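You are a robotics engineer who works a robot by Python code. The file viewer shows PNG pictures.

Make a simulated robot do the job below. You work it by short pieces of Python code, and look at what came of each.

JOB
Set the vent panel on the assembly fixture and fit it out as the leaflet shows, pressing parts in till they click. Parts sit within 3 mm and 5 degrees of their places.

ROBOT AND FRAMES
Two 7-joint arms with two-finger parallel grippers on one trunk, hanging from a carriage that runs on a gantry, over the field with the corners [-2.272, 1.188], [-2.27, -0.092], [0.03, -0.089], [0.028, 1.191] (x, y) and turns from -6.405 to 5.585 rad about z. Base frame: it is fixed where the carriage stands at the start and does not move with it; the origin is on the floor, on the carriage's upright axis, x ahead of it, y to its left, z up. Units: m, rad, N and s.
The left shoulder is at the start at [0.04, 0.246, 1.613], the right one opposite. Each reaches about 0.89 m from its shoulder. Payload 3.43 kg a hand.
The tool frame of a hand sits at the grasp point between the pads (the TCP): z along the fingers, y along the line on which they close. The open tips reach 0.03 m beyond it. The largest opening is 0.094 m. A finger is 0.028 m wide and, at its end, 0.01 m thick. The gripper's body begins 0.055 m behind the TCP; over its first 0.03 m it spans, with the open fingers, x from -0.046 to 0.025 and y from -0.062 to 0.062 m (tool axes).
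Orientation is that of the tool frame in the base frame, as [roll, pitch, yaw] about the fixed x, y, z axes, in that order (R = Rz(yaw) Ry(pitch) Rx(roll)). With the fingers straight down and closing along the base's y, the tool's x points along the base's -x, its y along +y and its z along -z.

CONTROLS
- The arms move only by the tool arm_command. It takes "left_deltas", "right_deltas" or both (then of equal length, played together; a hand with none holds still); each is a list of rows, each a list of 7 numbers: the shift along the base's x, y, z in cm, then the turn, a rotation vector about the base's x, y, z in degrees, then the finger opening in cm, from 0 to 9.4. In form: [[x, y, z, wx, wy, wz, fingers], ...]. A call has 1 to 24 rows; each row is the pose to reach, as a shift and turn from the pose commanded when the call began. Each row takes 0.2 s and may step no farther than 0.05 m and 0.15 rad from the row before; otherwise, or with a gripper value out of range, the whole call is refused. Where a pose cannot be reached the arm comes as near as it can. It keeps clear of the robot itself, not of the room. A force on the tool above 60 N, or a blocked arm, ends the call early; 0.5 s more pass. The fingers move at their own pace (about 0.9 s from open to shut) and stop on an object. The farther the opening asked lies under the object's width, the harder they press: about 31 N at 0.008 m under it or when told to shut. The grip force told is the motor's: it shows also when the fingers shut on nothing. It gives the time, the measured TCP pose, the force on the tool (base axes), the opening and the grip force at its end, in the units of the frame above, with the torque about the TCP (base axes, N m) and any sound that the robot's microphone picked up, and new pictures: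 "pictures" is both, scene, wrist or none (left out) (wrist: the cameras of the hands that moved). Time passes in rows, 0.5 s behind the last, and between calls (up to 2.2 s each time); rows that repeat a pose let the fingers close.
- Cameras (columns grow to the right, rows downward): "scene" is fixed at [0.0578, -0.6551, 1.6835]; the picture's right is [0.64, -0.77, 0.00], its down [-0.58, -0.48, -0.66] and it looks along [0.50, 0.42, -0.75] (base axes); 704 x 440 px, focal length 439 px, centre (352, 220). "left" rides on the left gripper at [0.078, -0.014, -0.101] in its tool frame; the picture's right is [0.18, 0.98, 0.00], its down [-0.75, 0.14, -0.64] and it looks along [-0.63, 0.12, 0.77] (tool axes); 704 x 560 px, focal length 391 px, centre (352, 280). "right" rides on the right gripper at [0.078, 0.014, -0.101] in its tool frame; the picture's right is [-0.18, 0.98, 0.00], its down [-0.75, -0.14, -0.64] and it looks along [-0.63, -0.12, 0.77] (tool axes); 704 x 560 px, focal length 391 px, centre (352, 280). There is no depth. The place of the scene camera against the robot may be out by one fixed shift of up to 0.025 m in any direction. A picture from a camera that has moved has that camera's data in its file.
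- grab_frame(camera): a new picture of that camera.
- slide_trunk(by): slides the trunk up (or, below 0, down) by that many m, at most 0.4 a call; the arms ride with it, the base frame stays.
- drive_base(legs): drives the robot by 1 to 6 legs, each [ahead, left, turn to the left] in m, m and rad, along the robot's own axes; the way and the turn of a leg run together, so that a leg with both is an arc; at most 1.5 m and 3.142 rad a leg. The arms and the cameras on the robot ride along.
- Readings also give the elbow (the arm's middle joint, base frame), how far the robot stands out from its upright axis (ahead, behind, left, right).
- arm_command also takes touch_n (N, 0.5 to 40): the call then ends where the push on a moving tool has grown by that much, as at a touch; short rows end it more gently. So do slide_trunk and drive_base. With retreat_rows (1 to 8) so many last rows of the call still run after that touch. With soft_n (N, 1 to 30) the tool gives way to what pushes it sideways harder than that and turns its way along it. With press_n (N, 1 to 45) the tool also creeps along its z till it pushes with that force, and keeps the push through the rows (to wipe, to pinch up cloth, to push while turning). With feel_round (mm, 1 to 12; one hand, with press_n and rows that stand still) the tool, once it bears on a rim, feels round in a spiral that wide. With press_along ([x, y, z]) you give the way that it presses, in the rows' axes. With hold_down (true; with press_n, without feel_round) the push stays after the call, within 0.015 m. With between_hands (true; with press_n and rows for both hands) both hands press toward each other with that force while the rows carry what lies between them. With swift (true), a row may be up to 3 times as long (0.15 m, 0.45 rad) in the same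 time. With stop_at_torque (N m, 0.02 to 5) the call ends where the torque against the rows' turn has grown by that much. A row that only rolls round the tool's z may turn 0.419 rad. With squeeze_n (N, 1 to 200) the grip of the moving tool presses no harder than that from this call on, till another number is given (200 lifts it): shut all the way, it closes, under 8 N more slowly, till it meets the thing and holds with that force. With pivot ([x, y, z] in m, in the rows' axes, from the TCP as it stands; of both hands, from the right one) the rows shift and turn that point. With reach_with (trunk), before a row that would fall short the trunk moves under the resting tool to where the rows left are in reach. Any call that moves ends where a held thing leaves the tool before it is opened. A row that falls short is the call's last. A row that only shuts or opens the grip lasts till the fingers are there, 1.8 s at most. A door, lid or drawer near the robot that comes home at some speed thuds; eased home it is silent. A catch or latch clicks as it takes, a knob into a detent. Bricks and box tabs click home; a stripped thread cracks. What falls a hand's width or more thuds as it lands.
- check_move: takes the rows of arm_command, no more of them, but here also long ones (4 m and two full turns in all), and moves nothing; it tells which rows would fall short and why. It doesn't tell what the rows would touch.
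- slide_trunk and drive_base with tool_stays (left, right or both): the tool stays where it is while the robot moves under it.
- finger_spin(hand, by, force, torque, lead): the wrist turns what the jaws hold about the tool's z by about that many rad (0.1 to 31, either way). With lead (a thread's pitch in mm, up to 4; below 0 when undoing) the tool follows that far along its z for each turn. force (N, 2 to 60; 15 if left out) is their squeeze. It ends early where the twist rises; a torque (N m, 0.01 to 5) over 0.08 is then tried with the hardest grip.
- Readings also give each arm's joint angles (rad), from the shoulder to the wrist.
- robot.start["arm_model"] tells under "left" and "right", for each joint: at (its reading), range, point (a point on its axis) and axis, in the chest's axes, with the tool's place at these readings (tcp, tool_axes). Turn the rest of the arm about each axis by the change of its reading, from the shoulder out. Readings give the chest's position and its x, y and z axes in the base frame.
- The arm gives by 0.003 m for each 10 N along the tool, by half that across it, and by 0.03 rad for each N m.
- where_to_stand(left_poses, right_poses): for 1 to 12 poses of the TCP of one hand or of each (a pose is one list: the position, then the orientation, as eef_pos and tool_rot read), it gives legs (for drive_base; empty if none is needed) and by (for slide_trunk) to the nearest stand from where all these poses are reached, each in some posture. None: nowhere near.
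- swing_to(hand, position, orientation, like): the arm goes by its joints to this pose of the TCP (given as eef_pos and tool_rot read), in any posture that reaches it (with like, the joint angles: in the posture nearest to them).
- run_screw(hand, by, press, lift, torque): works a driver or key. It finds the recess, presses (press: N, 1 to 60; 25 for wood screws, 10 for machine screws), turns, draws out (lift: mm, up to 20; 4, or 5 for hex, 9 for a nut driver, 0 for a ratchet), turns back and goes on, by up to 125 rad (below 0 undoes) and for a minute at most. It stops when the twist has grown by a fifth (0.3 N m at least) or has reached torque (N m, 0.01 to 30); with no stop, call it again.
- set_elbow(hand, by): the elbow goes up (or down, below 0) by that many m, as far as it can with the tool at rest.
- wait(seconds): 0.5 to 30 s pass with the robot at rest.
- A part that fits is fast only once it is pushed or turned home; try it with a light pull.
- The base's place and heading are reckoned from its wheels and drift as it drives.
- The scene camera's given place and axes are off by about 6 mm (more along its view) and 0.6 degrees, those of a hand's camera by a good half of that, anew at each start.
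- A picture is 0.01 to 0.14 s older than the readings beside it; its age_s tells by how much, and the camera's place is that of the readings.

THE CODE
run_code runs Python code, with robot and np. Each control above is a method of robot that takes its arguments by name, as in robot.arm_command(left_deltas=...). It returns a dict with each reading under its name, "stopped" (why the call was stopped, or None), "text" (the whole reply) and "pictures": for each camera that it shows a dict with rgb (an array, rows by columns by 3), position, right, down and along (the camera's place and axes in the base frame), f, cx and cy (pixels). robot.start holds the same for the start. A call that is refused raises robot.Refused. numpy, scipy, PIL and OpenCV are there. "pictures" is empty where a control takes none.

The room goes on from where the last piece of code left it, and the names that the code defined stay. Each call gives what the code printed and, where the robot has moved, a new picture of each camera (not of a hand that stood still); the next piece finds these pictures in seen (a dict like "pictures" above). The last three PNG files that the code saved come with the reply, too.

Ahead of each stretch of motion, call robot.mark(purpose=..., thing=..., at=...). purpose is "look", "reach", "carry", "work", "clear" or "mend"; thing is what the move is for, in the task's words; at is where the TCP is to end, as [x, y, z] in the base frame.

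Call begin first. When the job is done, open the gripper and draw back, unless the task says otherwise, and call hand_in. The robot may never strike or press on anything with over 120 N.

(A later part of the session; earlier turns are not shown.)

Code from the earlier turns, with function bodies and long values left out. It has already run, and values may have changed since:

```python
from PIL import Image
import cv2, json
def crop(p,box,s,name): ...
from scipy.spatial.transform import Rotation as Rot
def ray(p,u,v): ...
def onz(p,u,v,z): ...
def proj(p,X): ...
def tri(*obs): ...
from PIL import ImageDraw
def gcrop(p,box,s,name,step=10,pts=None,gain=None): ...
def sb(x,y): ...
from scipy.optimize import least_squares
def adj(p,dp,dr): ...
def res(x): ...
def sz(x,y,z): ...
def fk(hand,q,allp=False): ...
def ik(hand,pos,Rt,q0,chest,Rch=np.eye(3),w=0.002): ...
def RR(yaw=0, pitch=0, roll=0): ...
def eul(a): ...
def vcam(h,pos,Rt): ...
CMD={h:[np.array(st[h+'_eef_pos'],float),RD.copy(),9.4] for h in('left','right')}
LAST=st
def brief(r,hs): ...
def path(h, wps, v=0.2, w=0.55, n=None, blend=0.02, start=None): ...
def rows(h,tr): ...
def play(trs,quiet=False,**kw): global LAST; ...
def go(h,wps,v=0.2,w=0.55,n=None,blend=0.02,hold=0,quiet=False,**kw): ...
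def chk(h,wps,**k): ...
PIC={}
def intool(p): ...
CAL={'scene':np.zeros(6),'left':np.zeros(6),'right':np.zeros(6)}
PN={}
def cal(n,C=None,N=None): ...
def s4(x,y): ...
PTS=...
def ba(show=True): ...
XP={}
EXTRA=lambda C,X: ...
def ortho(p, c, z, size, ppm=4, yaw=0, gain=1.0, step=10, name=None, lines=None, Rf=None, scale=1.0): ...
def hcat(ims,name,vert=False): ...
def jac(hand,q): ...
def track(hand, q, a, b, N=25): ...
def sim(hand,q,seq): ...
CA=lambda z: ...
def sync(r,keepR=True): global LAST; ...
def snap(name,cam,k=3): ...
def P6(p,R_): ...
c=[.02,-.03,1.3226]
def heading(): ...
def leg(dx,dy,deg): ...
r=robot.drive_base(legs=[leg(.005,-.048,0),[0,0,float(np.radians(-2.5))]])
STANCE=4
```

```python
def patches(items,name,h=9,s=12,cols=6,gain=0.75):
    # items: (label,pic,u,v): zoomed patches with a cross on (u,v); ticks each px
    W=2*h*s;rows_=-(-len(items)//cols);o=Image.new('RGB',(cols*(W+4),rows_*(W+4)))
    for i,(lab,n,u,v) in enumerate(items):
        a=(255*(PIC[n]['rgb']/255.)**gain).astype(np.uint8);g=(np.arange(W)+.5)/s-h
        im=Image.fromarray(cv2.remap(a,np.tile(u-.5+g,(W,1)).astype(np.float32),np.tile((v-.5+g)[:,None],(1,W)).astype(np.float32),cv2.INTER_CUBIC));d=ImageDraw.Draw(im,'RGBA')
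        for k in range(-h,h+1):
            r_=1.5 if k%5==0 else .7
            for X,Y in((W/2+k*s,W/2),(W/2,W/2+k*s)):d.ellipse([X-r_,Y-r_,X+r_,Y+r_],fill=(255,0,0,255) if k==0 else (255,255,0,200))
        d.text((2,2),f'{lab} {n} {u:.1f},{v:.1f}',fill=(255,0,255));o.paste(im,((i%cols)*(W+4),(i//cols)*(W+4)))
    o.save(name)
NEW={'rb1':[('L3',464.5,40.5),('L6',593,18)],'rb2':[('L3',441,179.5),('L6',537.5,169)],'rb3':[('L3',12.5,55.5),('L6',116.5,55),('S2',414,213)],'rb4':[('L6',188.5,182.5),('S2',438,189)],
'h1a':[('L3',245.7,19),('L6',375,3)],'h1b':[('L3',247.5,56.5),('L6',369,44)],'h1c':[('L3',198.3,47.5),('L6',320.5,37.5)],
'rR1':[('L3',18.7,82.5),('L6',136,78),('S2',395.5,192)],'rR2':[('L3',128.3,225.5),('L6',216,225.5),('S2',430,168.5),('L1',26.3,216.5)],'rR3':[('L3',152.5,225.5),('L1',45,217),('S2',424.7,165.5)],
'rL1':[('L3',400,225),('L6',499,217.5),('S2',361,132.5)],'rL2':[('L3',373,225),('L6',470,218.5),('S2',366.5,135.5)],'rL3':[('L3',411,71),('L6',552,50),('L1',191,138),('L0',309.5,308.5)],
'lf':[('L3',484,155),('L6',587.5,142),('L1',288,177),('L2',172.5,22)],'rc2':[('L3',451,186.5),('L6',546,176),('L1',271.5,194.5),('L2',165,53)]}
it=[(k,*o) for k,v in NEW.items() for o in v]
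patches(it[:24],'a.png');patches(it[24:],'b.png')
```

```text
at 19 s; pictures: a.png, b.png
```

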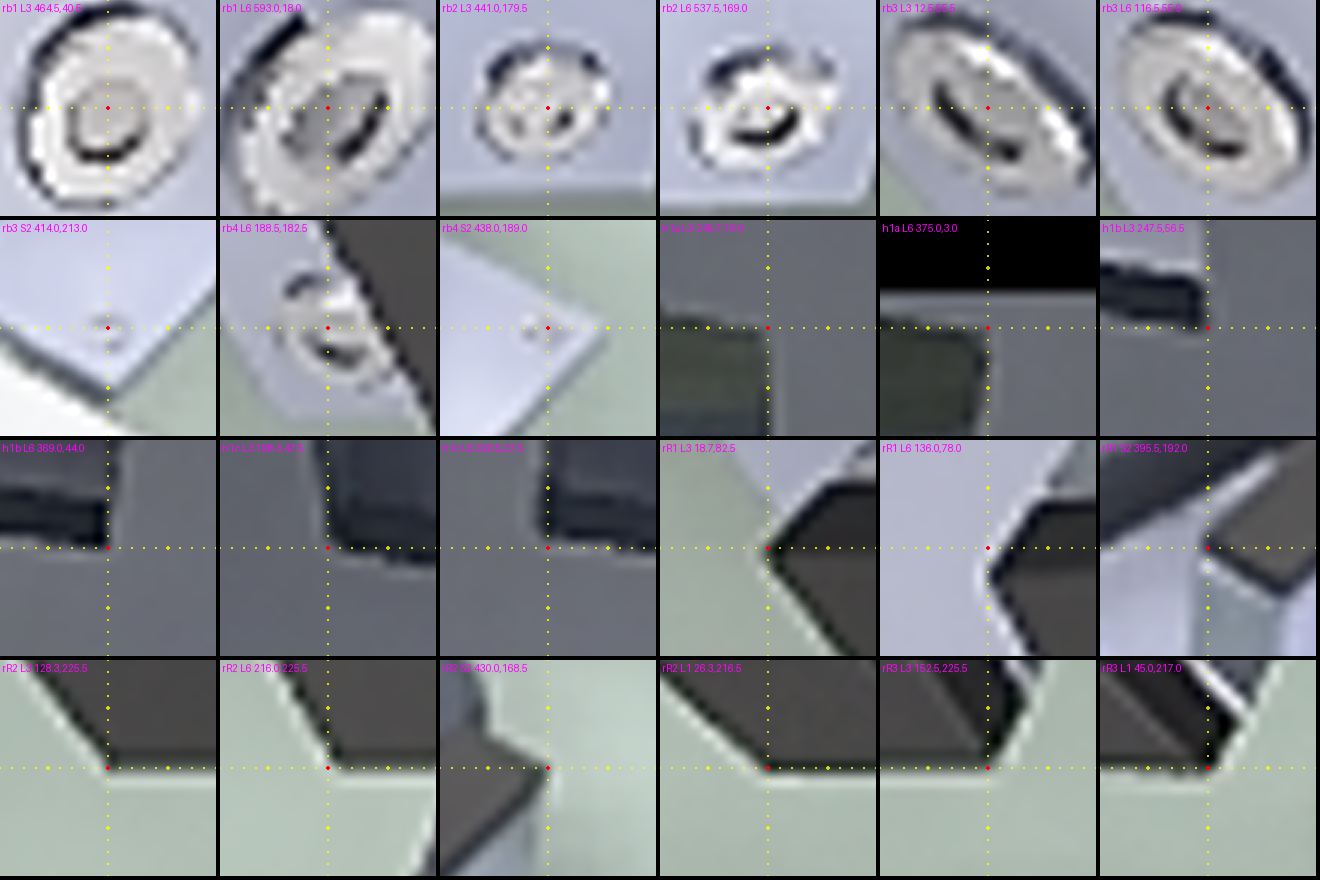

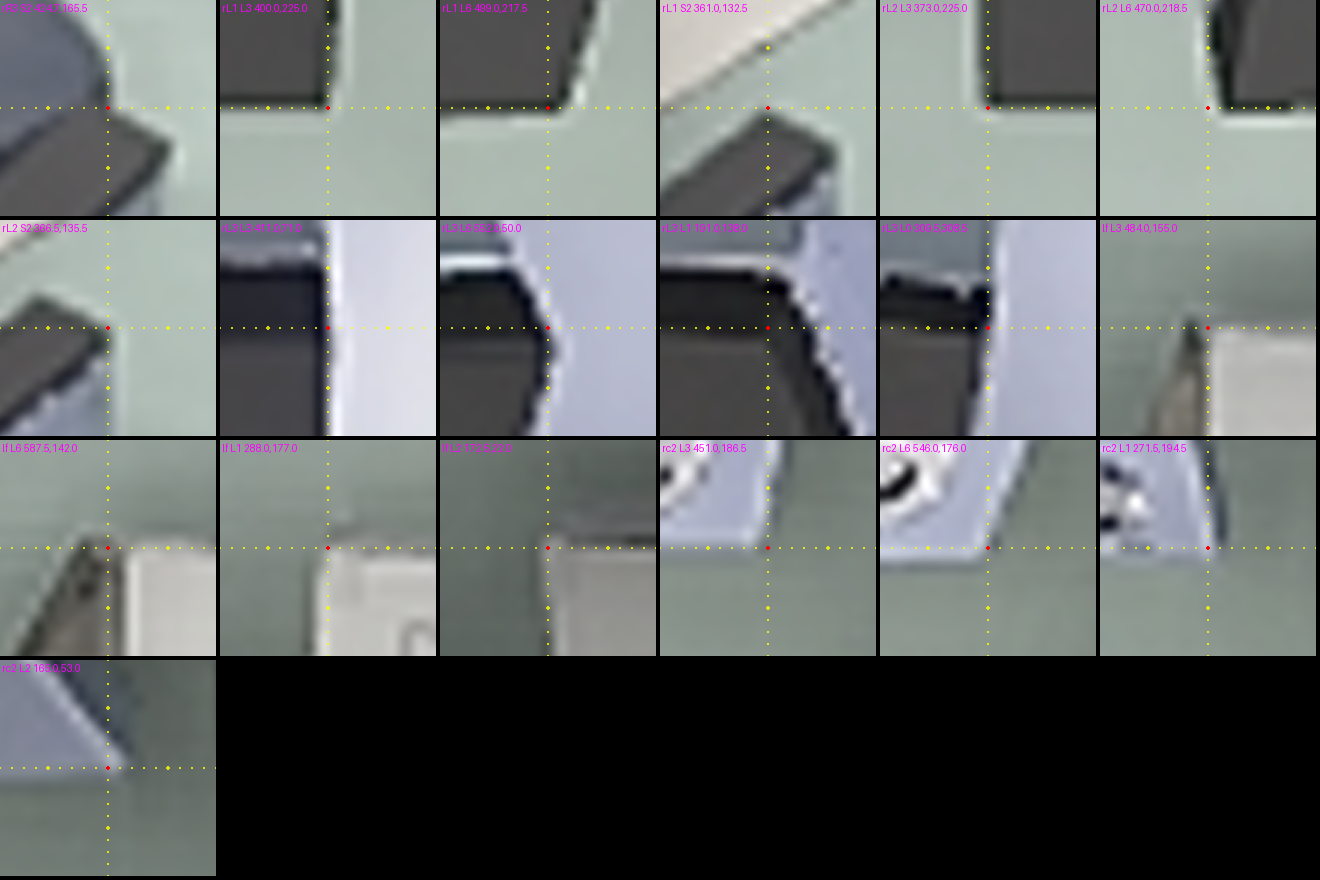

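```python
def addpts(NEW,corr):
    i=0
    for k,v in NEW.items():
        for o in v:
            c=corr[i] if corr else (0,0);i+=1
            if c is None:continue
            PTS.setdefault(k,[]);PTS[k]=[a for a in PTS[k] if a[0]!=o[0]]+[(o[0],o[1]+c[0],o[2]+c[1])]
addpts(NEW,[(0,1),(.5,.9),(-.4,.3),(-.3,.9),(.3,.8),(.2,.6),(0,.2),(.4,.9),(-.3,0),(.4,.4),(.2,.8),(-.2,.5),(-.2,.1),(.7,.2),(-.9,-.9),(0,.4),(.2,2.5),(-.3,-.3),(.1,0),(.9,0),(0,0),(-.2,.2),(.3,0),(.3,.4),
(0,.2),(0,0),(1,.3),(-.1,.3),(-.3,0),(1.3,.4),(.2,.2),(0,1),(.3,1.5),(0,1),(-.5,.5),(.1,0),(1.3,-.5),(-.7,.2),(-.5,-.8),(-.6,-.3),(-.7,1),(.5,.7),(1.3,.2)])
SY={'left':[('L0',(134,368),(591,419)),('L0',(249,381),(499,409)),('L0',(43,424),(660,483)),('L1',(227,170.5),(480,215)),('L6',(289.5,181.5),(424,205.5))],
'right':[('R0',(129,412),(596,360)),('R0',(223,402),(479,374)),('R0',(61,476),(693,418)),('R0',(232,210),(490,165)),('R0',(256,265),(487,232))]}
for h in SY: patches([(h,n,*q) for n,a,b in SY[h] for q in(a,b)],'a.png' if h=='left' else 'b.png',h=18,s=8,cols=4,gain=.5)
```

```text
at 19 s; pictures: a.png, b.png
```

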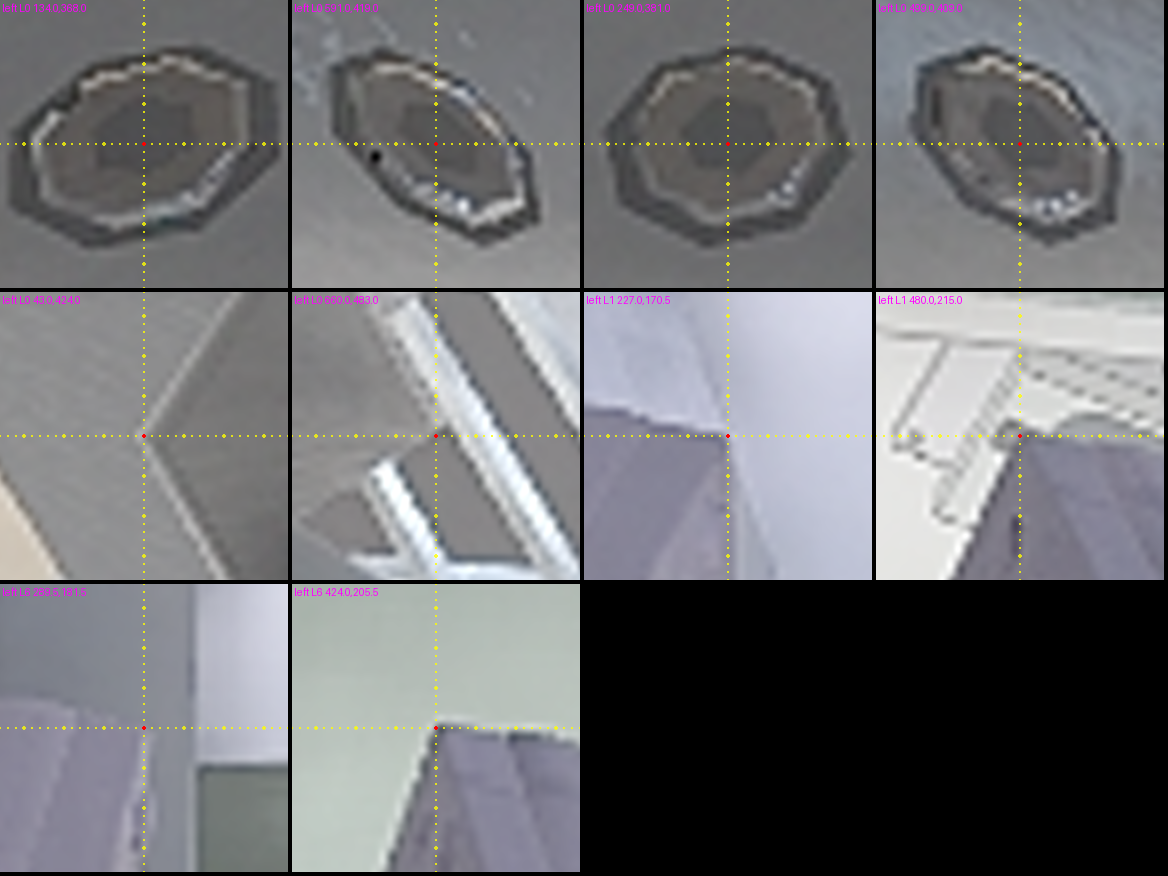

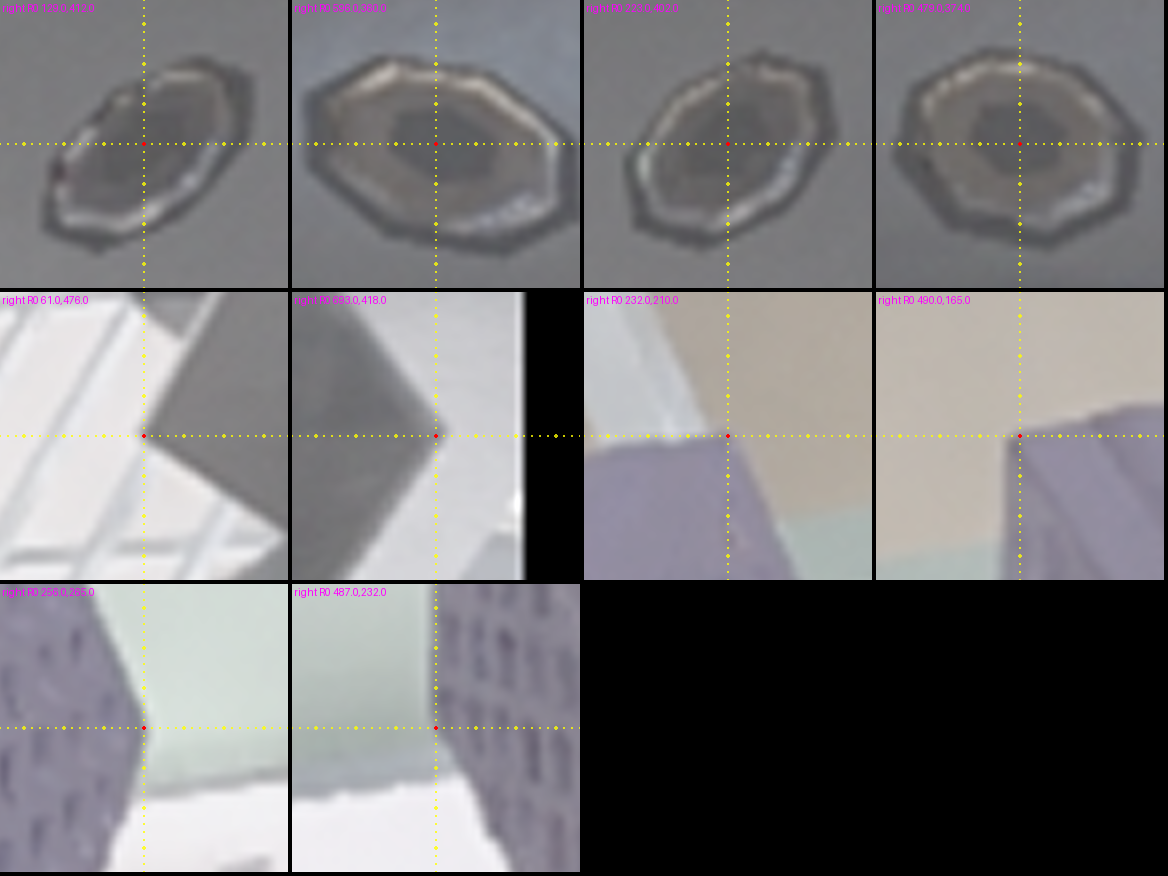

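```python
def camR(p):
    U,_,V=np.linalg.svd(np.stack([p['right'],p['down'],p['along']],1));return U@V
def mount0(h):
    ps=[p for p in PIC.values() if p['cam']==h]
    return np.mean([p['meas'][1].T@(p['position']-p['meas'][0]) for p in ps],0),Rot.from_matrix([p['meas'][1].T@camR(p) for p in ps]).mean().as_matrix()
M0={h:mount0(h) for h in CMD}
def toolpose(p):
    t,Rt=p['meas'];mp,mR=M0[p['cam']];R2=camR(p)@mR.T
    Rm=Rot.from_matrix([Rt,R2]).mean().as_matrix();return .7*t+.3*(p['position']-Rm@mp),Rm
def rv(a):return cv2.Rodrigues(np.asarray(a,float))[0]
SD={0:np.zeros(3)} # world = Rz(yaw)*reading + (dx,dy) for each stance
def mk(pos,Rm,p):return dict(position=pos,right=Rm[:,0],down=Rm[:,1],along=Rm[:,2],f=p['f'],cx=p['cx'],cy=p['cy'],rgb=p.get('rgb'))
def toolcam(h,C=None,p=None):
    c=(C or CAL)[h];return mk(M0[h][0]+c[:3],rv(c[3:])@M0[h][1],p or PIC['L0'])
def wtool(n,N=None,D=None):
    p=PIC[n];e=(N if N is not None else PN).get(n,np.zeros(6))
    if 'tp' not in p:p['tp']=toolpose(p)
    t,Rt=p['tp'];D=D or SD;s=p.get('stance',0);d=D[s] if s in D else D[max(k for k in D if k<=s)];Rz=rv([0,0,d[2]])
    return Rz@(t+e[:3])+[d[0],d[1],0],Rz@rv(e[3:])@Rt
def cal(n,C=None,N=None,D=None):
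    p=PIC[n];c=(C or CAL)[p['cam']]
    if p['cam']=='scene':return mk(p['position']+c[:3],rv(c[3:])@camR(p),p)
    t,Rt=wtool(n,N,D);mp,mR=M0[p['cam']]
    return mk(t+Rt@(mp+c[:3]),Rt@rv(c[3:])@mR,p)
def W2B(pos,Rm=None):
    d=SD[max(k for k in SD if k<=STANCE)];Rz=rv([0,0,d[2]]);q=Rz.T@(np.array(pos,float)-[d[0],d[1],0]);return q if Rm is None else (q,Rz.T@Rm)
def B2W(pos,Rm=None):
    d=SD[max(k for k in SD if k<=STANCE)];Rz=rv([0,0,d[2]]);q=Rz@np.array(pos,float)+[d[0],d[1],0];return q if Rm is None else (q,Rz@Rm)
GF={'left':[('A',(134.2,368.4),(590.9,419.4)),('B',(249,381.4),(498.9,409.2)),('C',(43.3,424),(661,483)),('T94',(227.2,170.3),(478.8,214.6)),('T49',(289.5,181.6),(423.8,205.2)),('F94',(228,235),(455.5,269.5))],
'right':[('A',(129.4,413.3),(597.2,361.4)),('B',(223.3,402.7),(479,374.4)),('C',(61.2,476.2),(694.3,418)),('T94',(232.6,209.7),(488.3,165.3)),('F94',(256.3,264.7),(486.7,230.5))]}
G=np.array([.025,.04,.022,-.06,.05,-.068,.025,.014,.03,0.])
def gpt(k,G,s):
    if k=='A':return [G[0],s*G[1],G[3]]
    if k=='B':return [G[0],s*G[2],G[3]]
    if k=='C':return [G[6],s*G[4],G[5]]
    w=.0941 if '94' in k else .0492
    return [G[7]*(1 if k[0]=='T' else -1),s*(w/2+G[9]),G[8]]
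def ba(show=True):
    global G
    names=sorted({o[0] for v in PTS.values() for o in v if PIC[o[0]]['cam']!='scene'});keys=[k for k in PTS if len(PTS[k])>1]
    sts=sorted({PIC[n].get('stance',0) for n in names}-{0})
    X0=np.array([XP[k] if k in XP else tri(*[(cal(n),u,v) for n,u,v in PTS[k]])[0] for k in keys])
    ob={}
    for i,k in enumerate(keys):
        for n,u,v in PTS[k]:ob.setdefault(n,[]).append((i,u,v))
    ob={n:(np.array([a[0] for a in v]),np.array([a[1:] for a in v])) for n,v in ob.items()}
    i1=28;i2=i1+6*len(names);i3=i2+3*len(sts)
    def un(x):
        return {'scene':x[:6],'left':x[6:12],'right':x[12:18]},x[18:28],{n:x[i1+6*i:i1+6+6*i] for i,n in enumerate(names)},{0:np.zeros(3),**{s:x[i2+3*i:i2+3+3*i] for i,s in enumerate(sts)}},x[i3:].reshape(-1,3)
    def f(x):
        C,g,N,D,X=un(x);r=[]
        for n,(ix,uv) in ob.items():
            e=((proj(cal(n,C,N,D),X[ix])-uv)/.45).ravel();r.append(e/(1+(e/2.5)**2)**.25)
        for h in GF:
            P=[gpt(k,g,s) for k,a,b in GF[h] for s in(-1,1)];r.append(((proj(toolcam(h,C),P)-[q for k,a,b in GF[h] for q in(a,b)])/.6).ravel())
        r+=[x[:3]/.015,x[3:6]/.007,x[6:9]/.0025,x[9:12]/.004,x[12:15]/.0025,x[15:18]/.004,[(g[0]-.025)/.002,(g[8]-.03)/.001,g[9]/.0005,(g[6]-g[0])/.005]]
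        for n in names:r+=[N[n][:3]/.0004,N[n][3:]/.001]
        pr=np.zeros(3)
        for s in sts:r.append((D[s]-pr)/[.002,.002,.005]);pr=D[s]
        r.append(EXTRA(C,dict(zip(keys,X))))
        return np.concatenate(r)
    o=least_squares(f,np.concatenate([CAL['scene'],CAL['left'],CAL['right'],G]+[PN.get(n,np.zeros(6)) for n in names]+[SD.get(s,np.zeros(3)) for s in sts]+[X0.ravel()]),x_scale=0.001,max_nfev=15)
    C,G,N,D,X=un(o.x);CAL.update(C);PN.update(N);SD.update(D);XP.update(dict(zip(keys,X)))
    sd=np.sqrt(np.diag(np.linalg.inv(o.jac.T@o.jac)))
    print(CAL,'\nsd',sd[6:18],'cost',o.cost,'n',len(o.fun)-len(o.x),'\nG',G,'\nSD',SD)
    for i,k in enumerate(keys):
        if show is True or (show and k in show):print(k,XP[k],sd[i3+3*i:][:3],' '.join(n+str(np.round(proj(cal(n),XP[k])-[u,v],1).tolist()) for n,u,v in PTS[k]))
PN.clear();ba()
for h in GF:print([(k,np.round(proj(toolcam(h),gpt(k,G,s))-q,1).tolist()) for k,a,b in GF[h] for s,q in((-1,a),(1,b))])
print({n:(v*1000).round(1).tolist() for n,v in PN.items()})
```

```text
{'scene': array([-0.0032, -0.0043, -0.009 , -0.0044,  0.0047, -0.0024]), 'left': array([ 0.002 ,  0.0015, -0.0027,  0.0037,  0.0043, -0.0023]), 'right': array([ 0.001 , -0.0035, -0.0006,  0.0036,  0.0019,  0.0037])} 
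sd [0.0004 0.0002 0.0008 0.001  0.0018 0.0012 0.0004 0.0002 0.0008 0.001  0.0019 0.0013] cost 63.94861824260536 n 118 
G [ 0.0255  0.0385  0.0211 -0.065   0.0461 -0.0748  0.0248  0.0136  0.0293  0.0006] 
SD {0: array([0., 0., 0.]), 4: array([-0.0004,  0.0012, -0.0024])}
topFL [0.6677 0.0982 0.8862] [0.0028 0.0014 0.0034] L0[-0.0, 0.1] S[-0.1, 0.2]
baseNR [ 0.5076 -0.3791  0.8084] [0.002  0.0011 0.003 ] R0[-0.1, -0.1] S[0.1, -0.2]
boltL [0.544  0.0459 0.8295] [0.0012 0.0008 0.0023] L0[0.0, -0.0] R0[-0.0, 0.1]
boltR [ 0.544  -0.3046  0.8295] [0.001  0.0009 0.0016] R0[-0.0, 0.3] S[-0.3, 0.7] L0[0.0, 0.0]
topNR [ 0.5371 -0.3543  0.8881] [0.0022 0.001  0.0026] R0[-0.0, -0.0] S[0.0, -0.1]
red [ 0.8287 -0.3755  0.8286] [0.0019 0.0014 0.0019] L0[-0.0, 0.2] S[-0.1, 0.3]
rb1 [0.7522 0.0302 0.8073] [0.001  0.0005 0.0012] L0[0.1, 0.1] S[-0.2, 0.3] L1[-0.0, 0.8] L3[0.4, -0.2] L6[-0.4, -0.1]
rb2 [0.8705 0.0301 0.8076] [0.0013 0.0006 0.0014] L0[-0.1, 0.1] L1[0.1, 0.6] L3[0.1, -0.2] L6[-0.1, -0.2]
sr1 [ 0.5128 -0.4257  0.8028] [0.002  0.0013 0.003 ] R0[0.1, 0.2] S[-0.1, 0.3]
sr2 [ 0.6333 -0.4262  0.8034] [0.0024 0.0013 0.003 ] R0[-0.2, -0.3] S[0.1, -0.7]
boltR2 [ 0.5439 -0.2545  0.8291] [0.001  0.0007 0.0016] R0[-0.0, -0.4] L0[-0.1, 0.1] S[0.0, -0.4]
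rc1 [0.7425 0.0406 0.8038] [0.0017 0.0006 0.0021] L0[-0.0, 0.0] L1[0.0, -0.0]
h1a [ 0.7227 -0.1033  0.8372] [0.0009 0.0005 0.0013] L0[0.4, -0.6] L1[-0.8, -0.9] L3[-0.1, 0.5] L6[0.3, 0.2]
h1b [ 0.7438 -0.1086  0.8363] [0.0009 0.0005 0.0012] L0[-0.0, 0.1] L1[0.1, 0.2] S[-0.2, -0.2] L3[0.2, -0.1] L6[-0.3, -0.0]
h1c [ 0.737  -0.1372  0.8372] [0.0009 0.0006 0.0013] L1[0.4, 0.4] S[0.1, 0.0] L3[-0.2, -0.0] L6[-0.0, -0.2]
knob [ 0.9834 -0.2751  0.8182] [0.002  0.0015 0.0018] L1[0.0, 0.2] S[-0.1, 0.5]
rb3 [ 0.7523 -0.2892  0.8076] [0.0011 0.0012 0.0016] L3[0.1, -0.1] L6[-0.1, 0.2] S2[-0.2, 0.1]
rb4 [ 0.8697 -0.2888  0.809 ] [0.0017 0.0013 0.0019] L6[0.0, -0.1] S2[0.2, -0.3]
rR1 [ 0.7402 -0.2422  0.8668] [0.0011 0.0014 0.0016] L3[-0.6, 0.4] L6[3.3, -0.4] S2[3.3, 0.2]
rR2 [ 0.876  -0.2508  0.8584] [0.0014 0.0011 0.0014] L3[0.2, -0.1] L6[-0.1, 0.1] S2[0.0, -0.2] L1[-0.1, -0.1]
rR3 [ 0.88   -0.2313  0.8551] [0.0015 0.0012 0.0015] L3[-0.1, 0.1] L1[0.1, -0.3] S2[0.0, -0.3]
rL1 [ 0.8763 -0.0075  0.8575] [0.002  0.0007 0.0019] L3[-0.0, -0.0] L6[0.1, -0.0] S2[0.2, -0.1]
rL2 [ 0.8746 -0.0309  0.8592] [0.0019 0.0006 0.0018] L3[-0.1, 0.2] L6[0.1, -0.2] S2[0.2, 0.0]
rL3 [ 0.7451 -0.0073  0.8572] [0.0009 0.0004 0.0011] L3[0.2, 0.3] L6[0.0, 0.0] L1[-0.3, -0.3] L0[0.1, -0.3]
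lf [0.8464 0.0642 0.8045] [0.0011 0.0005 0.001 ] L3[0.3, 0.2] L6[-0.1, 0.6] L1[0.2, -0.4] L2[-0.3, -0.3]
rc2 [0.8808 0.0405 0.8055] [0.0011 0.0006 0.0011] L3[-0.1, 0.2] L6[0.0, -0.3] L1[0.3, 0.2] L2[-0.1, -0.0]
[('A', [0.0, -0.2]), ('A', [0.3, 0.3]), ('B', [0.0, -0.2]), ('B', [-0.0, 0.1]), ('C', [-0.1, 0.4]), ('C', [-0.4, -0.5]), ('T94', [-0.3, 0.3]), ('T94', [1.1, 0.1]), ('T49', [0.6, 0.0]), ('T49', [-0.1, -0.3]), ('F94', [-0.1, -0.7]), ('F94', [-0.6, 0.1])]
[('A', [0.1, -0.1]), ('A', [-0.2, -0.1]), ('B', [0.3, 0.1]), ('B', [0.2, 0.0]), ('C', [-0.6, 0.1]), ('C', [-0.2, -0.1]), ('T94', [0.2, -0.0]), ('T94', [0.4, 0.1]), ('F94', [0.7, 0.6]), ('F94', [-0.4, -0.4])]
{'L0': [-0.0, 0.3, -0.1, 0.4, 0.0, 0.6], 'L1': [-0.1, 0.0, 0.0, 0.3, -0.1, 0.1], 'L2': [-0.4, -0.4, -0.2, -0.3, 0.8, -0.7], 'L3': [0.6, 0.2, 1.1, -0.2, -0.8, 0.2], 'L6': [-0.0, 0.0, -0.8, -0.2, 0.1, -0.3], 'R0': [-0.1, -0.1, -0.1, -0.2, 0.4, -0.4]}
at 19 s; pictures: none, as the robot has not moved
```

```python
PTS.pop('rR1');ba(False)
hcat([ortho(n,(0.777,-0.131),.836,(400,190),3.4,-13,.6,10) for n in('L6','L3')],'a.png')
it=[('pinL','L0',410,238),('pinL','S2',268,160),('pinL','R0',699,302),('pinR','S2',393.5,238.5),('pinR','R0',358,345),('tab','L0',280,143),('tab','S2',299,213),('tabF','S2',418,152),('tabF','L6',336,243)]
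patches(it,'b.png',h=12,s=12,cols=4)
```

```text
{'scene': array([-0.004 , -0.0021, -0.0097, -0.0055,  0.0039, -0.0034]), 'left': array([ 0.002 ,  0.0015, -0.0027,  0.0036,  0.0046, -0.0023]), 'right': array([ 0.001 , -0.0035, -0.0006,  0.0035,  0.002 ,  0.0035])} 
sd [0.0004 0.0002 0.0008 0.001  0.0018 0.0012 0.0004 0.0002 0.0008 0.001  0.0019 0.0013] cost 43.74612665931164 n 115 
G [ 0.0255  0.0385  0.0211 -0.065   0.0462 -0.0748  0.0248  0.0136  0.0293  0.0006] 
SD {0: array([0., 0., 0.]), 4: array([-0.0005,  0.0008, -0.002 ])}
at 19 s; pictures: a.png, b.png
```

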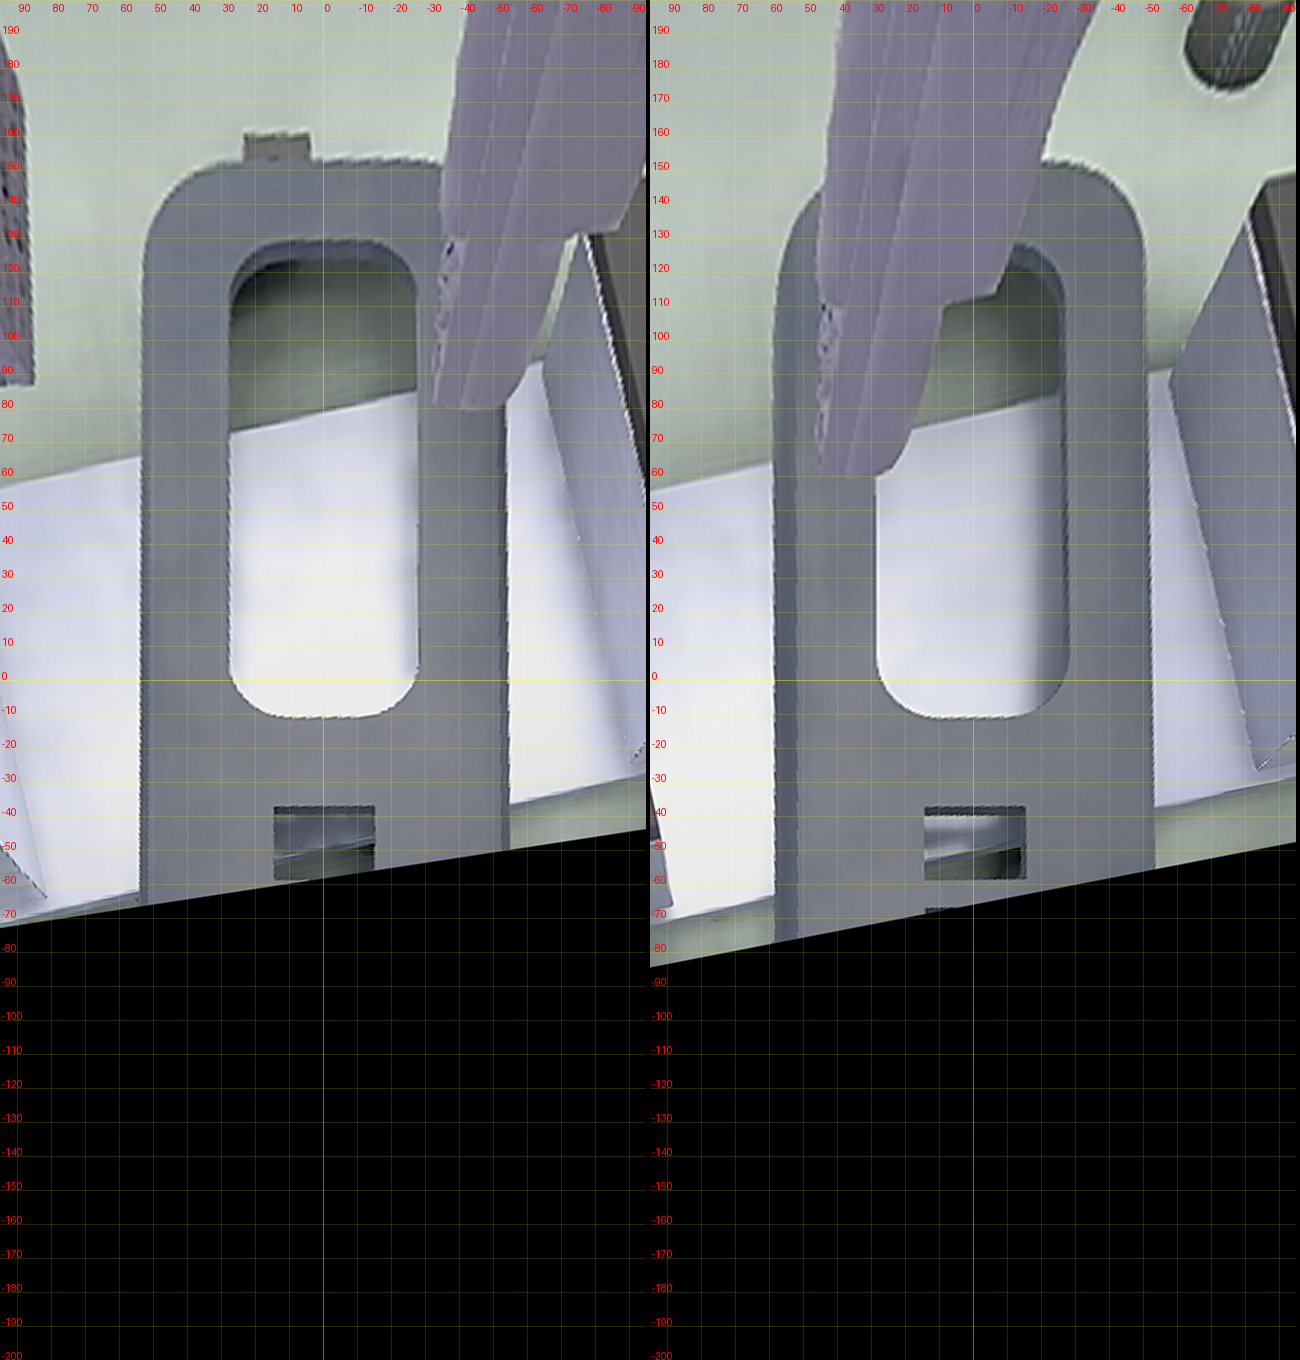

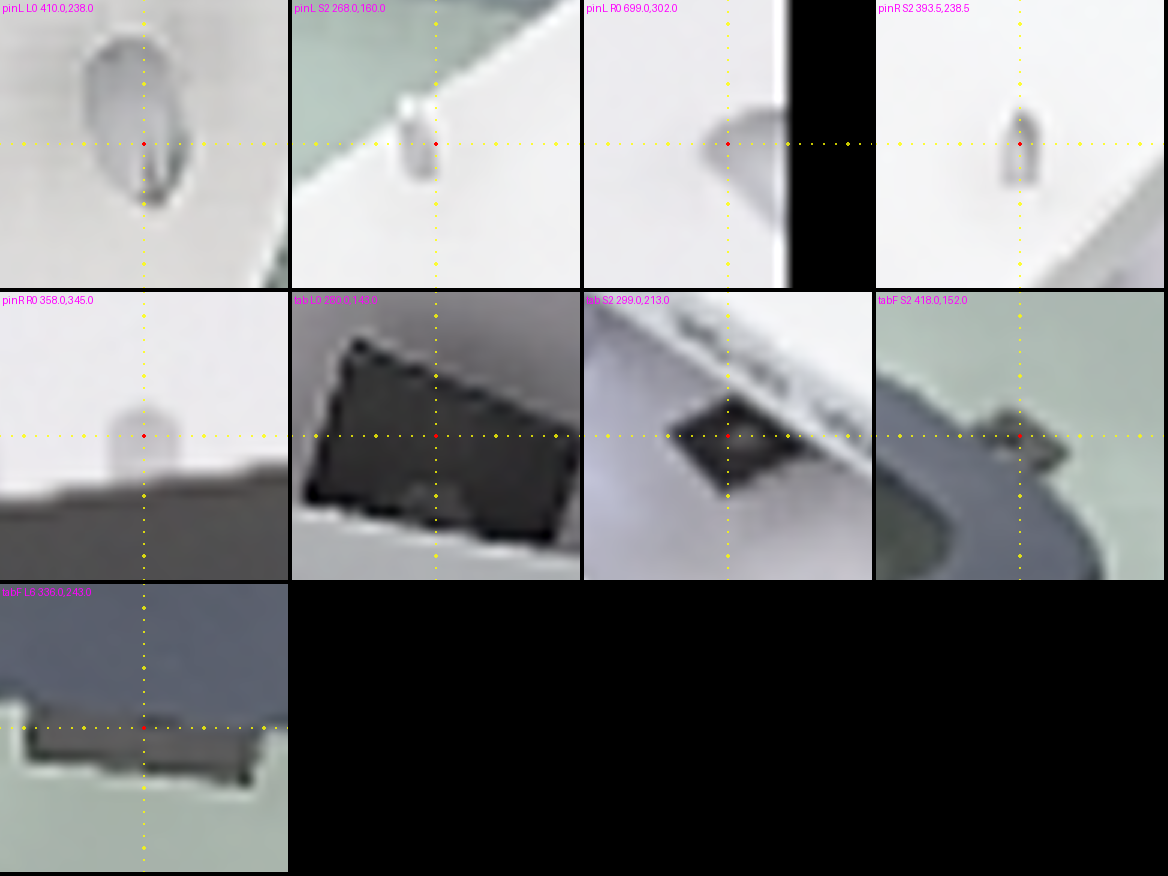

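```python
def T3(*o): 
    X,e=tri(*[(cal(n),u,v) for n,u,v in o]);return X,[a.tolist() for a in e]
def Z(n,u,v,z):return onz(cal(n),u,v,z)
print('pinL tip',T3(('L0',410.8,243),('S2',266,156.3)))
print('pinL base',T3(('L0',408.6,232.6),('S2',267,161.8),('R0',701.5,302)))
print('pinR base',T3(('S2',393.5,241),('R0',358,344.6)),Z('S2',393.5,241,.887),Z('R0',358,344.6,.887))
Rp=rv([0,0,np.radians(-12.7)]);Op=np.array([.777,-.1305,0])
def loc(X):return (Rp.T@(X-Op)*1000).round(1)
for nm,o in(('tabN l',[('L0',292.3,142.6),('S2',293.8,212.6)]),('tabN r',[('L0',273.3,134.8),('S2',299,218)]),('tabF l',[('L6',345,248),('S2',417,149.8)]),('tabF r',[('L6',326,245.8),('S2',422.3,153.2)])):
    X,e=T3(*o);print(nm,X,loc(X),e,loc(Z(*o[0],.809)))
print('holes',loc(Z('S2',300.3,213,.81)),loc(Z('S2',418,153.7,.81)),loc(Z('L0',280,149.5,.81)))
gcrop(PIC['S2'],(230,130,450,300),6,'a.png',10)
hcat([ortho(n,(0.6,-0.13),.887,(200,520),2.6,0,1.3,10) for n in('L0','S2')],'b.png',True)
hcat([ortho(n,(0.65,0.02),.887,(80,200),5,0,1.3,10) for n in('L0','L1')],'c.png',True)
```

```text
pinL tip (array([0.5851, 0.0782, 0.9115]), [[0.0, -0.0], [0.0, -0.0]])
pinL base (array([0.5846, 0.0778, 0.8936]), [[-0.1, -0.1], [-0.0, -0.2], [-0.3, -0.2]])
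pinR base (array([ 0.5864, -0.3367,  0.8918]), [[0.0, -0.4], [-0.4, -0.5]]) [ 0.5888 -0.3353  0.887 ] [ 0.5929 -0.3373  0.887 ]
tabN l [ 0.5442 -0.0521  0.8189] [-244.3   25.3  818.9] [[0.1, -0.2], [0.1, -0.1]] [-240.1   25.3  809. ]
tabN r [ 0.5415 -0.0729  0.8149] [-242.4    4.4  814.9] [[-0.0, 0.0], [-0.0, 0.0]] [-240.1    4.2  809. ]
tabF l [ 0.9711 -0.1498  0.8088] [193.6  23.8 808.8] [[-0.1, -0.7], [0.1, -0.3]] [194.6  24.1 809. ]
tabF r [ 0.9678 -0.171   0.8085] [195.    2.4 808.5] [[-0.0, -0.2], [0.0, -0.1]] [194.8   2.5 809. ]
holes [-228.1   20.9  810. ] [181.5   7.2 810. ] [-228.    15.3  810. ]
at 19 s; pictures: a.png, b.png, c.png
```

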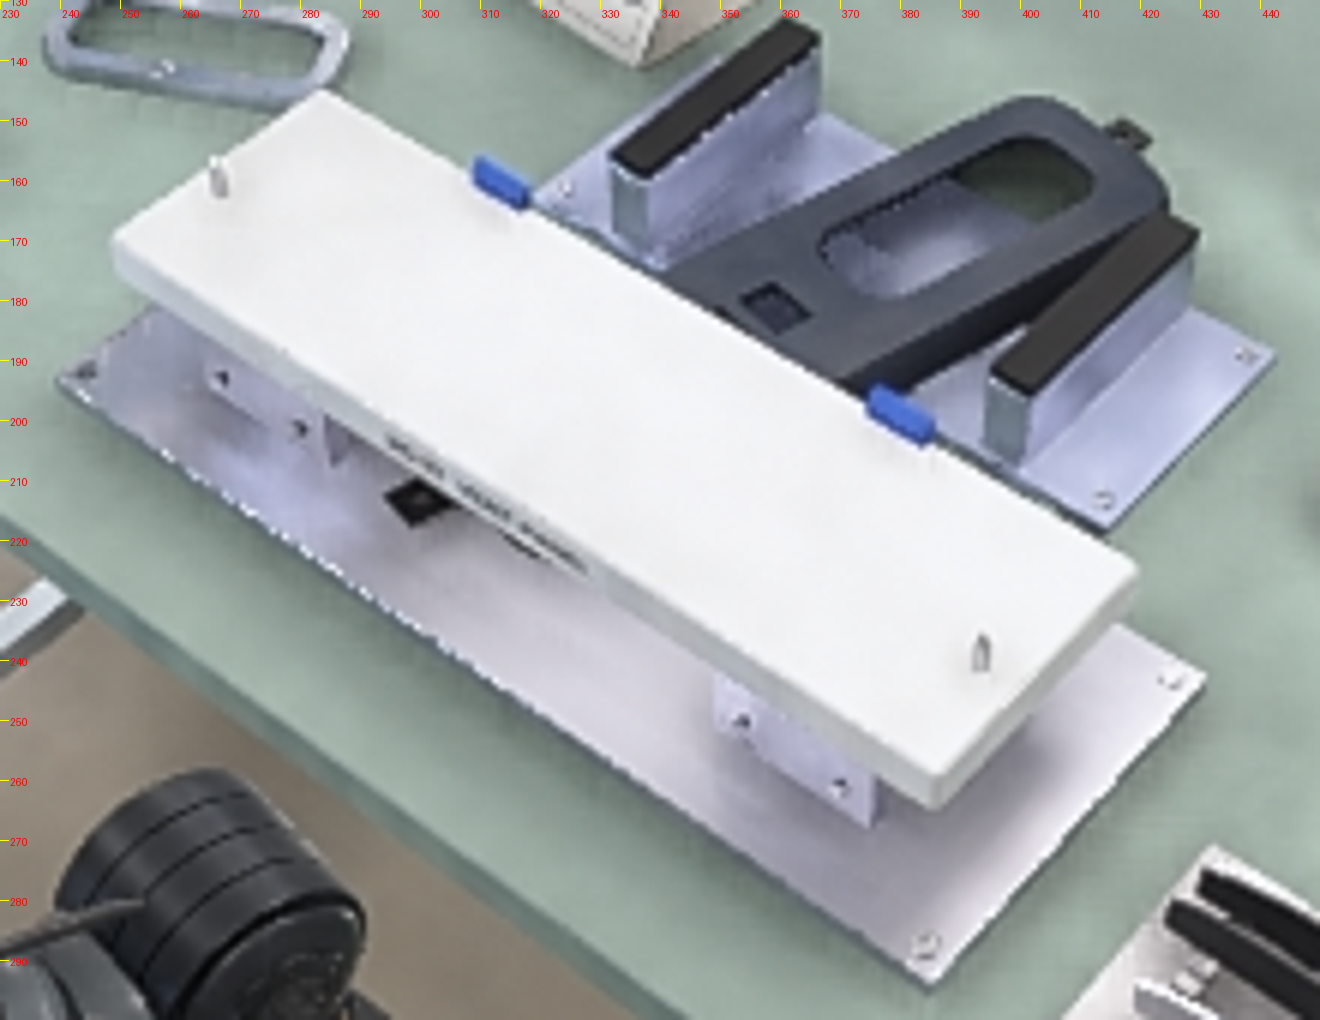

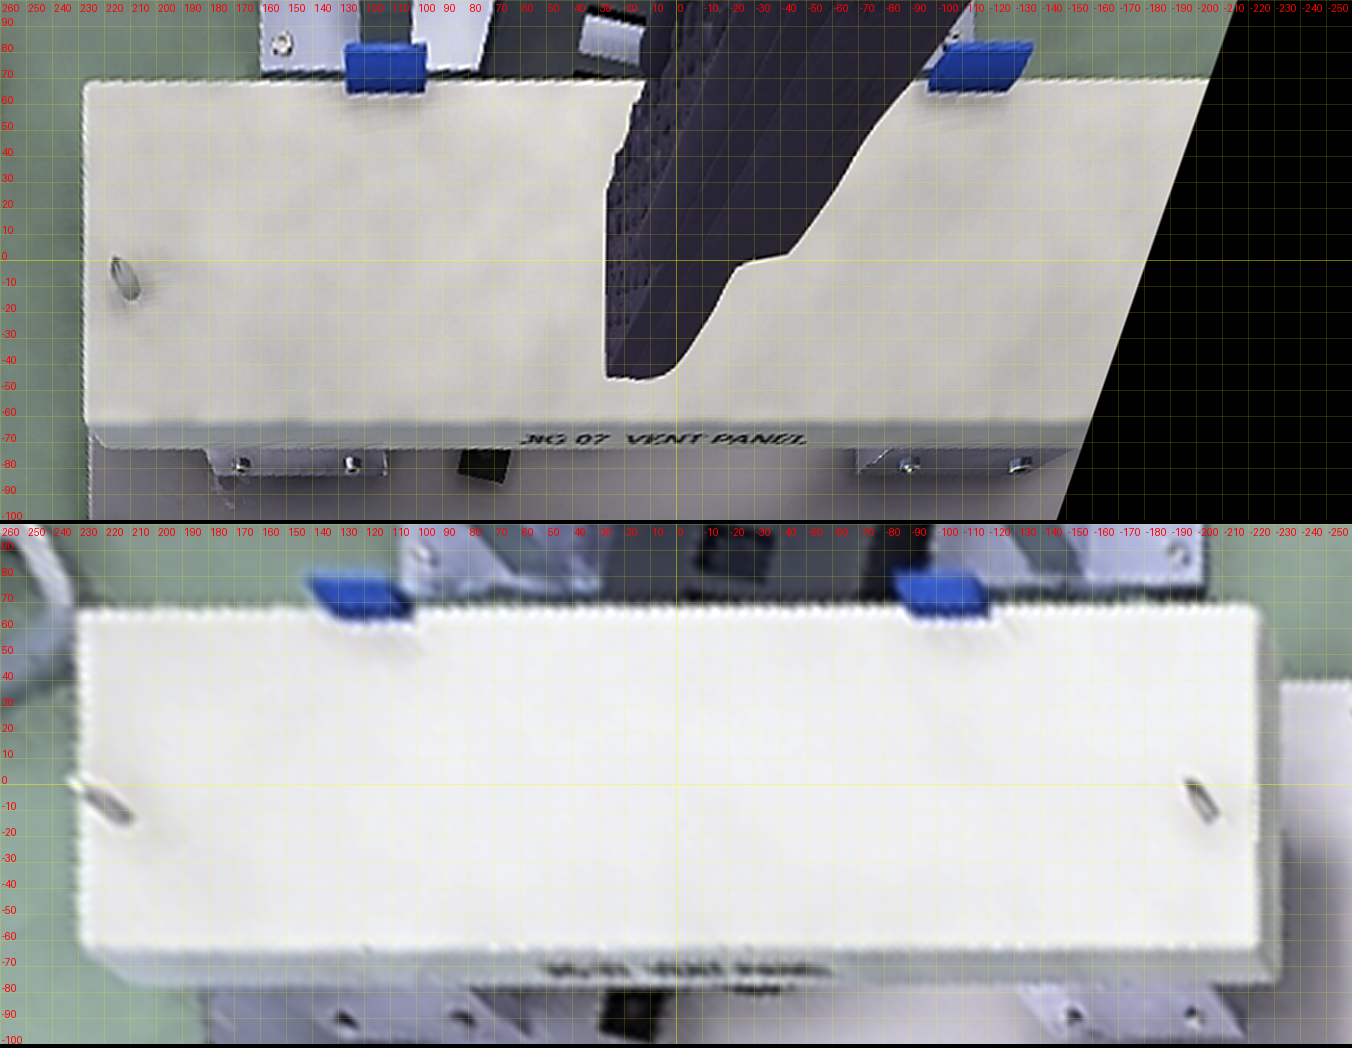

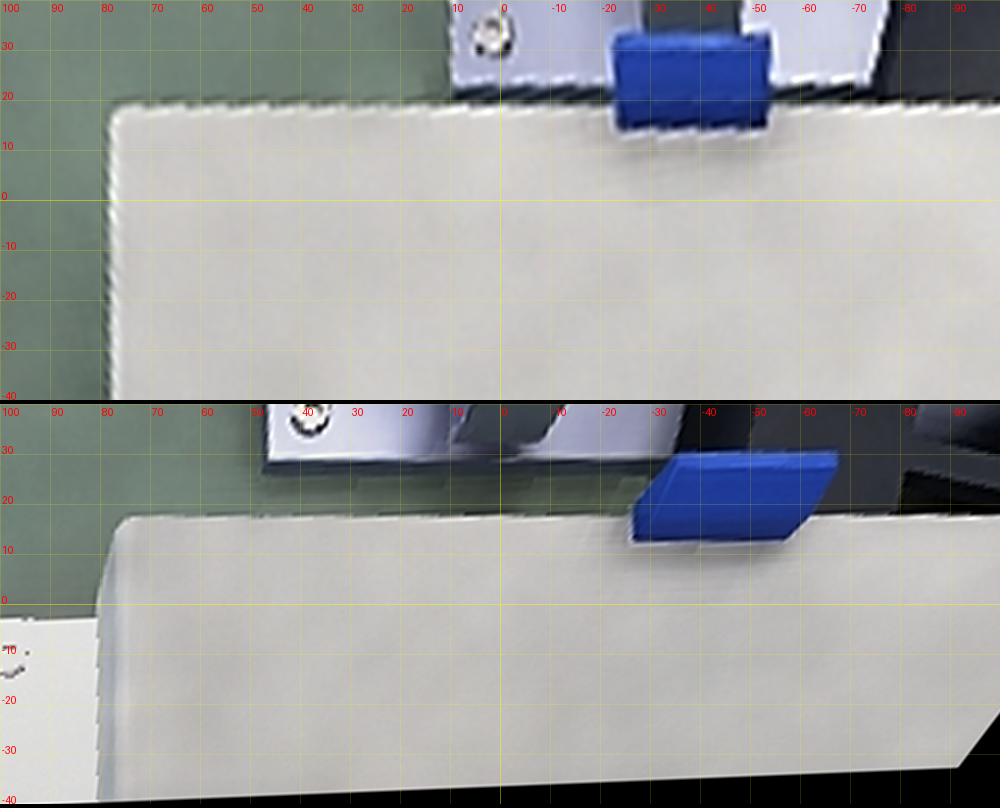

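```python
GP=Op+Rp@[.021,.0415,0]+[0,0,.852];print(GP,W2B(GP))
robot.mark(purpose='reach',thing='vent panel',at=W2B(GP).tolist())
sync(robot.slide_trunk(by=-0.07),False)
RG=RR(-12.7,-1)
T=W2B(GP+[0,0,.028],RG)
chk('left',[T,W2B(GP,RG)])
go('left',[T],v=.15)
snap('L7','left')
print(wtool('L7'))
hcat([ortho(n,Op,.836,(280,190),3.6,-12.7,.6,10) for n in('L7','L6')],'a.png')
```

```text
[ 0.8066 -0.0946  0.852 ] [ 0.8072 -0.0938  0.852 ]
t 20.2 stopped: None
  left pos [0.7346, -0.1079, 0.9401] rot [3.139, 0.293, 2.868] F [-0.3, -0.6, -0.2] T [-0.02, 0.0, -0.02] w 0.0492 gf 0.0 
   q [0.52, 0.126, 0.101, 1.539, 0.061, -1.782, 0.093] elbow [0.381, 0.0452, 0.9754] cmd [ 0.7346 -0.1079  0.9401]
  right pos [0.1094, -0.4623, 0.7728] rot [-3.141, -0.001, 2.575] F [-0.6, -0.1, -1.4] T [0.01, 0.01, -0.01] w 0.0941 gf 0.1 
   q [-0.464, -0.056, 0.119, 2.196, 0.023, -1.728, -0.154] elbow [-0.1694, -0.2277, 0.9375] cmd [ 0.1094 -0.4623  0.7728]
chest [0.0259, -0.0781, 1.2529] [0.026, -0.0793, -0.563]
every row is in reach
t 21.7 stopped: None
  left pos [0.8066, -0.0949, 0.8792] rot [3.139, -0.02, 2.923] F [-0.2, 0.1, 0.3] T [0.01, 0.01, -0.06] w 0.0492 gf 0.0 
   q [0.911, 0.195, 0.148, 0.721, 0.038, -1.667, 0.065] elbow [0.4663, 0.0179, 1.0731] cmd [ 0.8072 -0.0938  0.88  ]
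   left joints allow a turn about the tool's z of : [3.84, -3.665]
(array([ 0.8063, -0.095 ,  0.8794]), array([[-0.9757,  0.2181, -0.0193],
       [ 0.218 ,  0.9759,  0.0051],
       [ 0.0199,  0.0008, -0.9998]]))
at 22 s; pictures: scene, right, left, a.png
```

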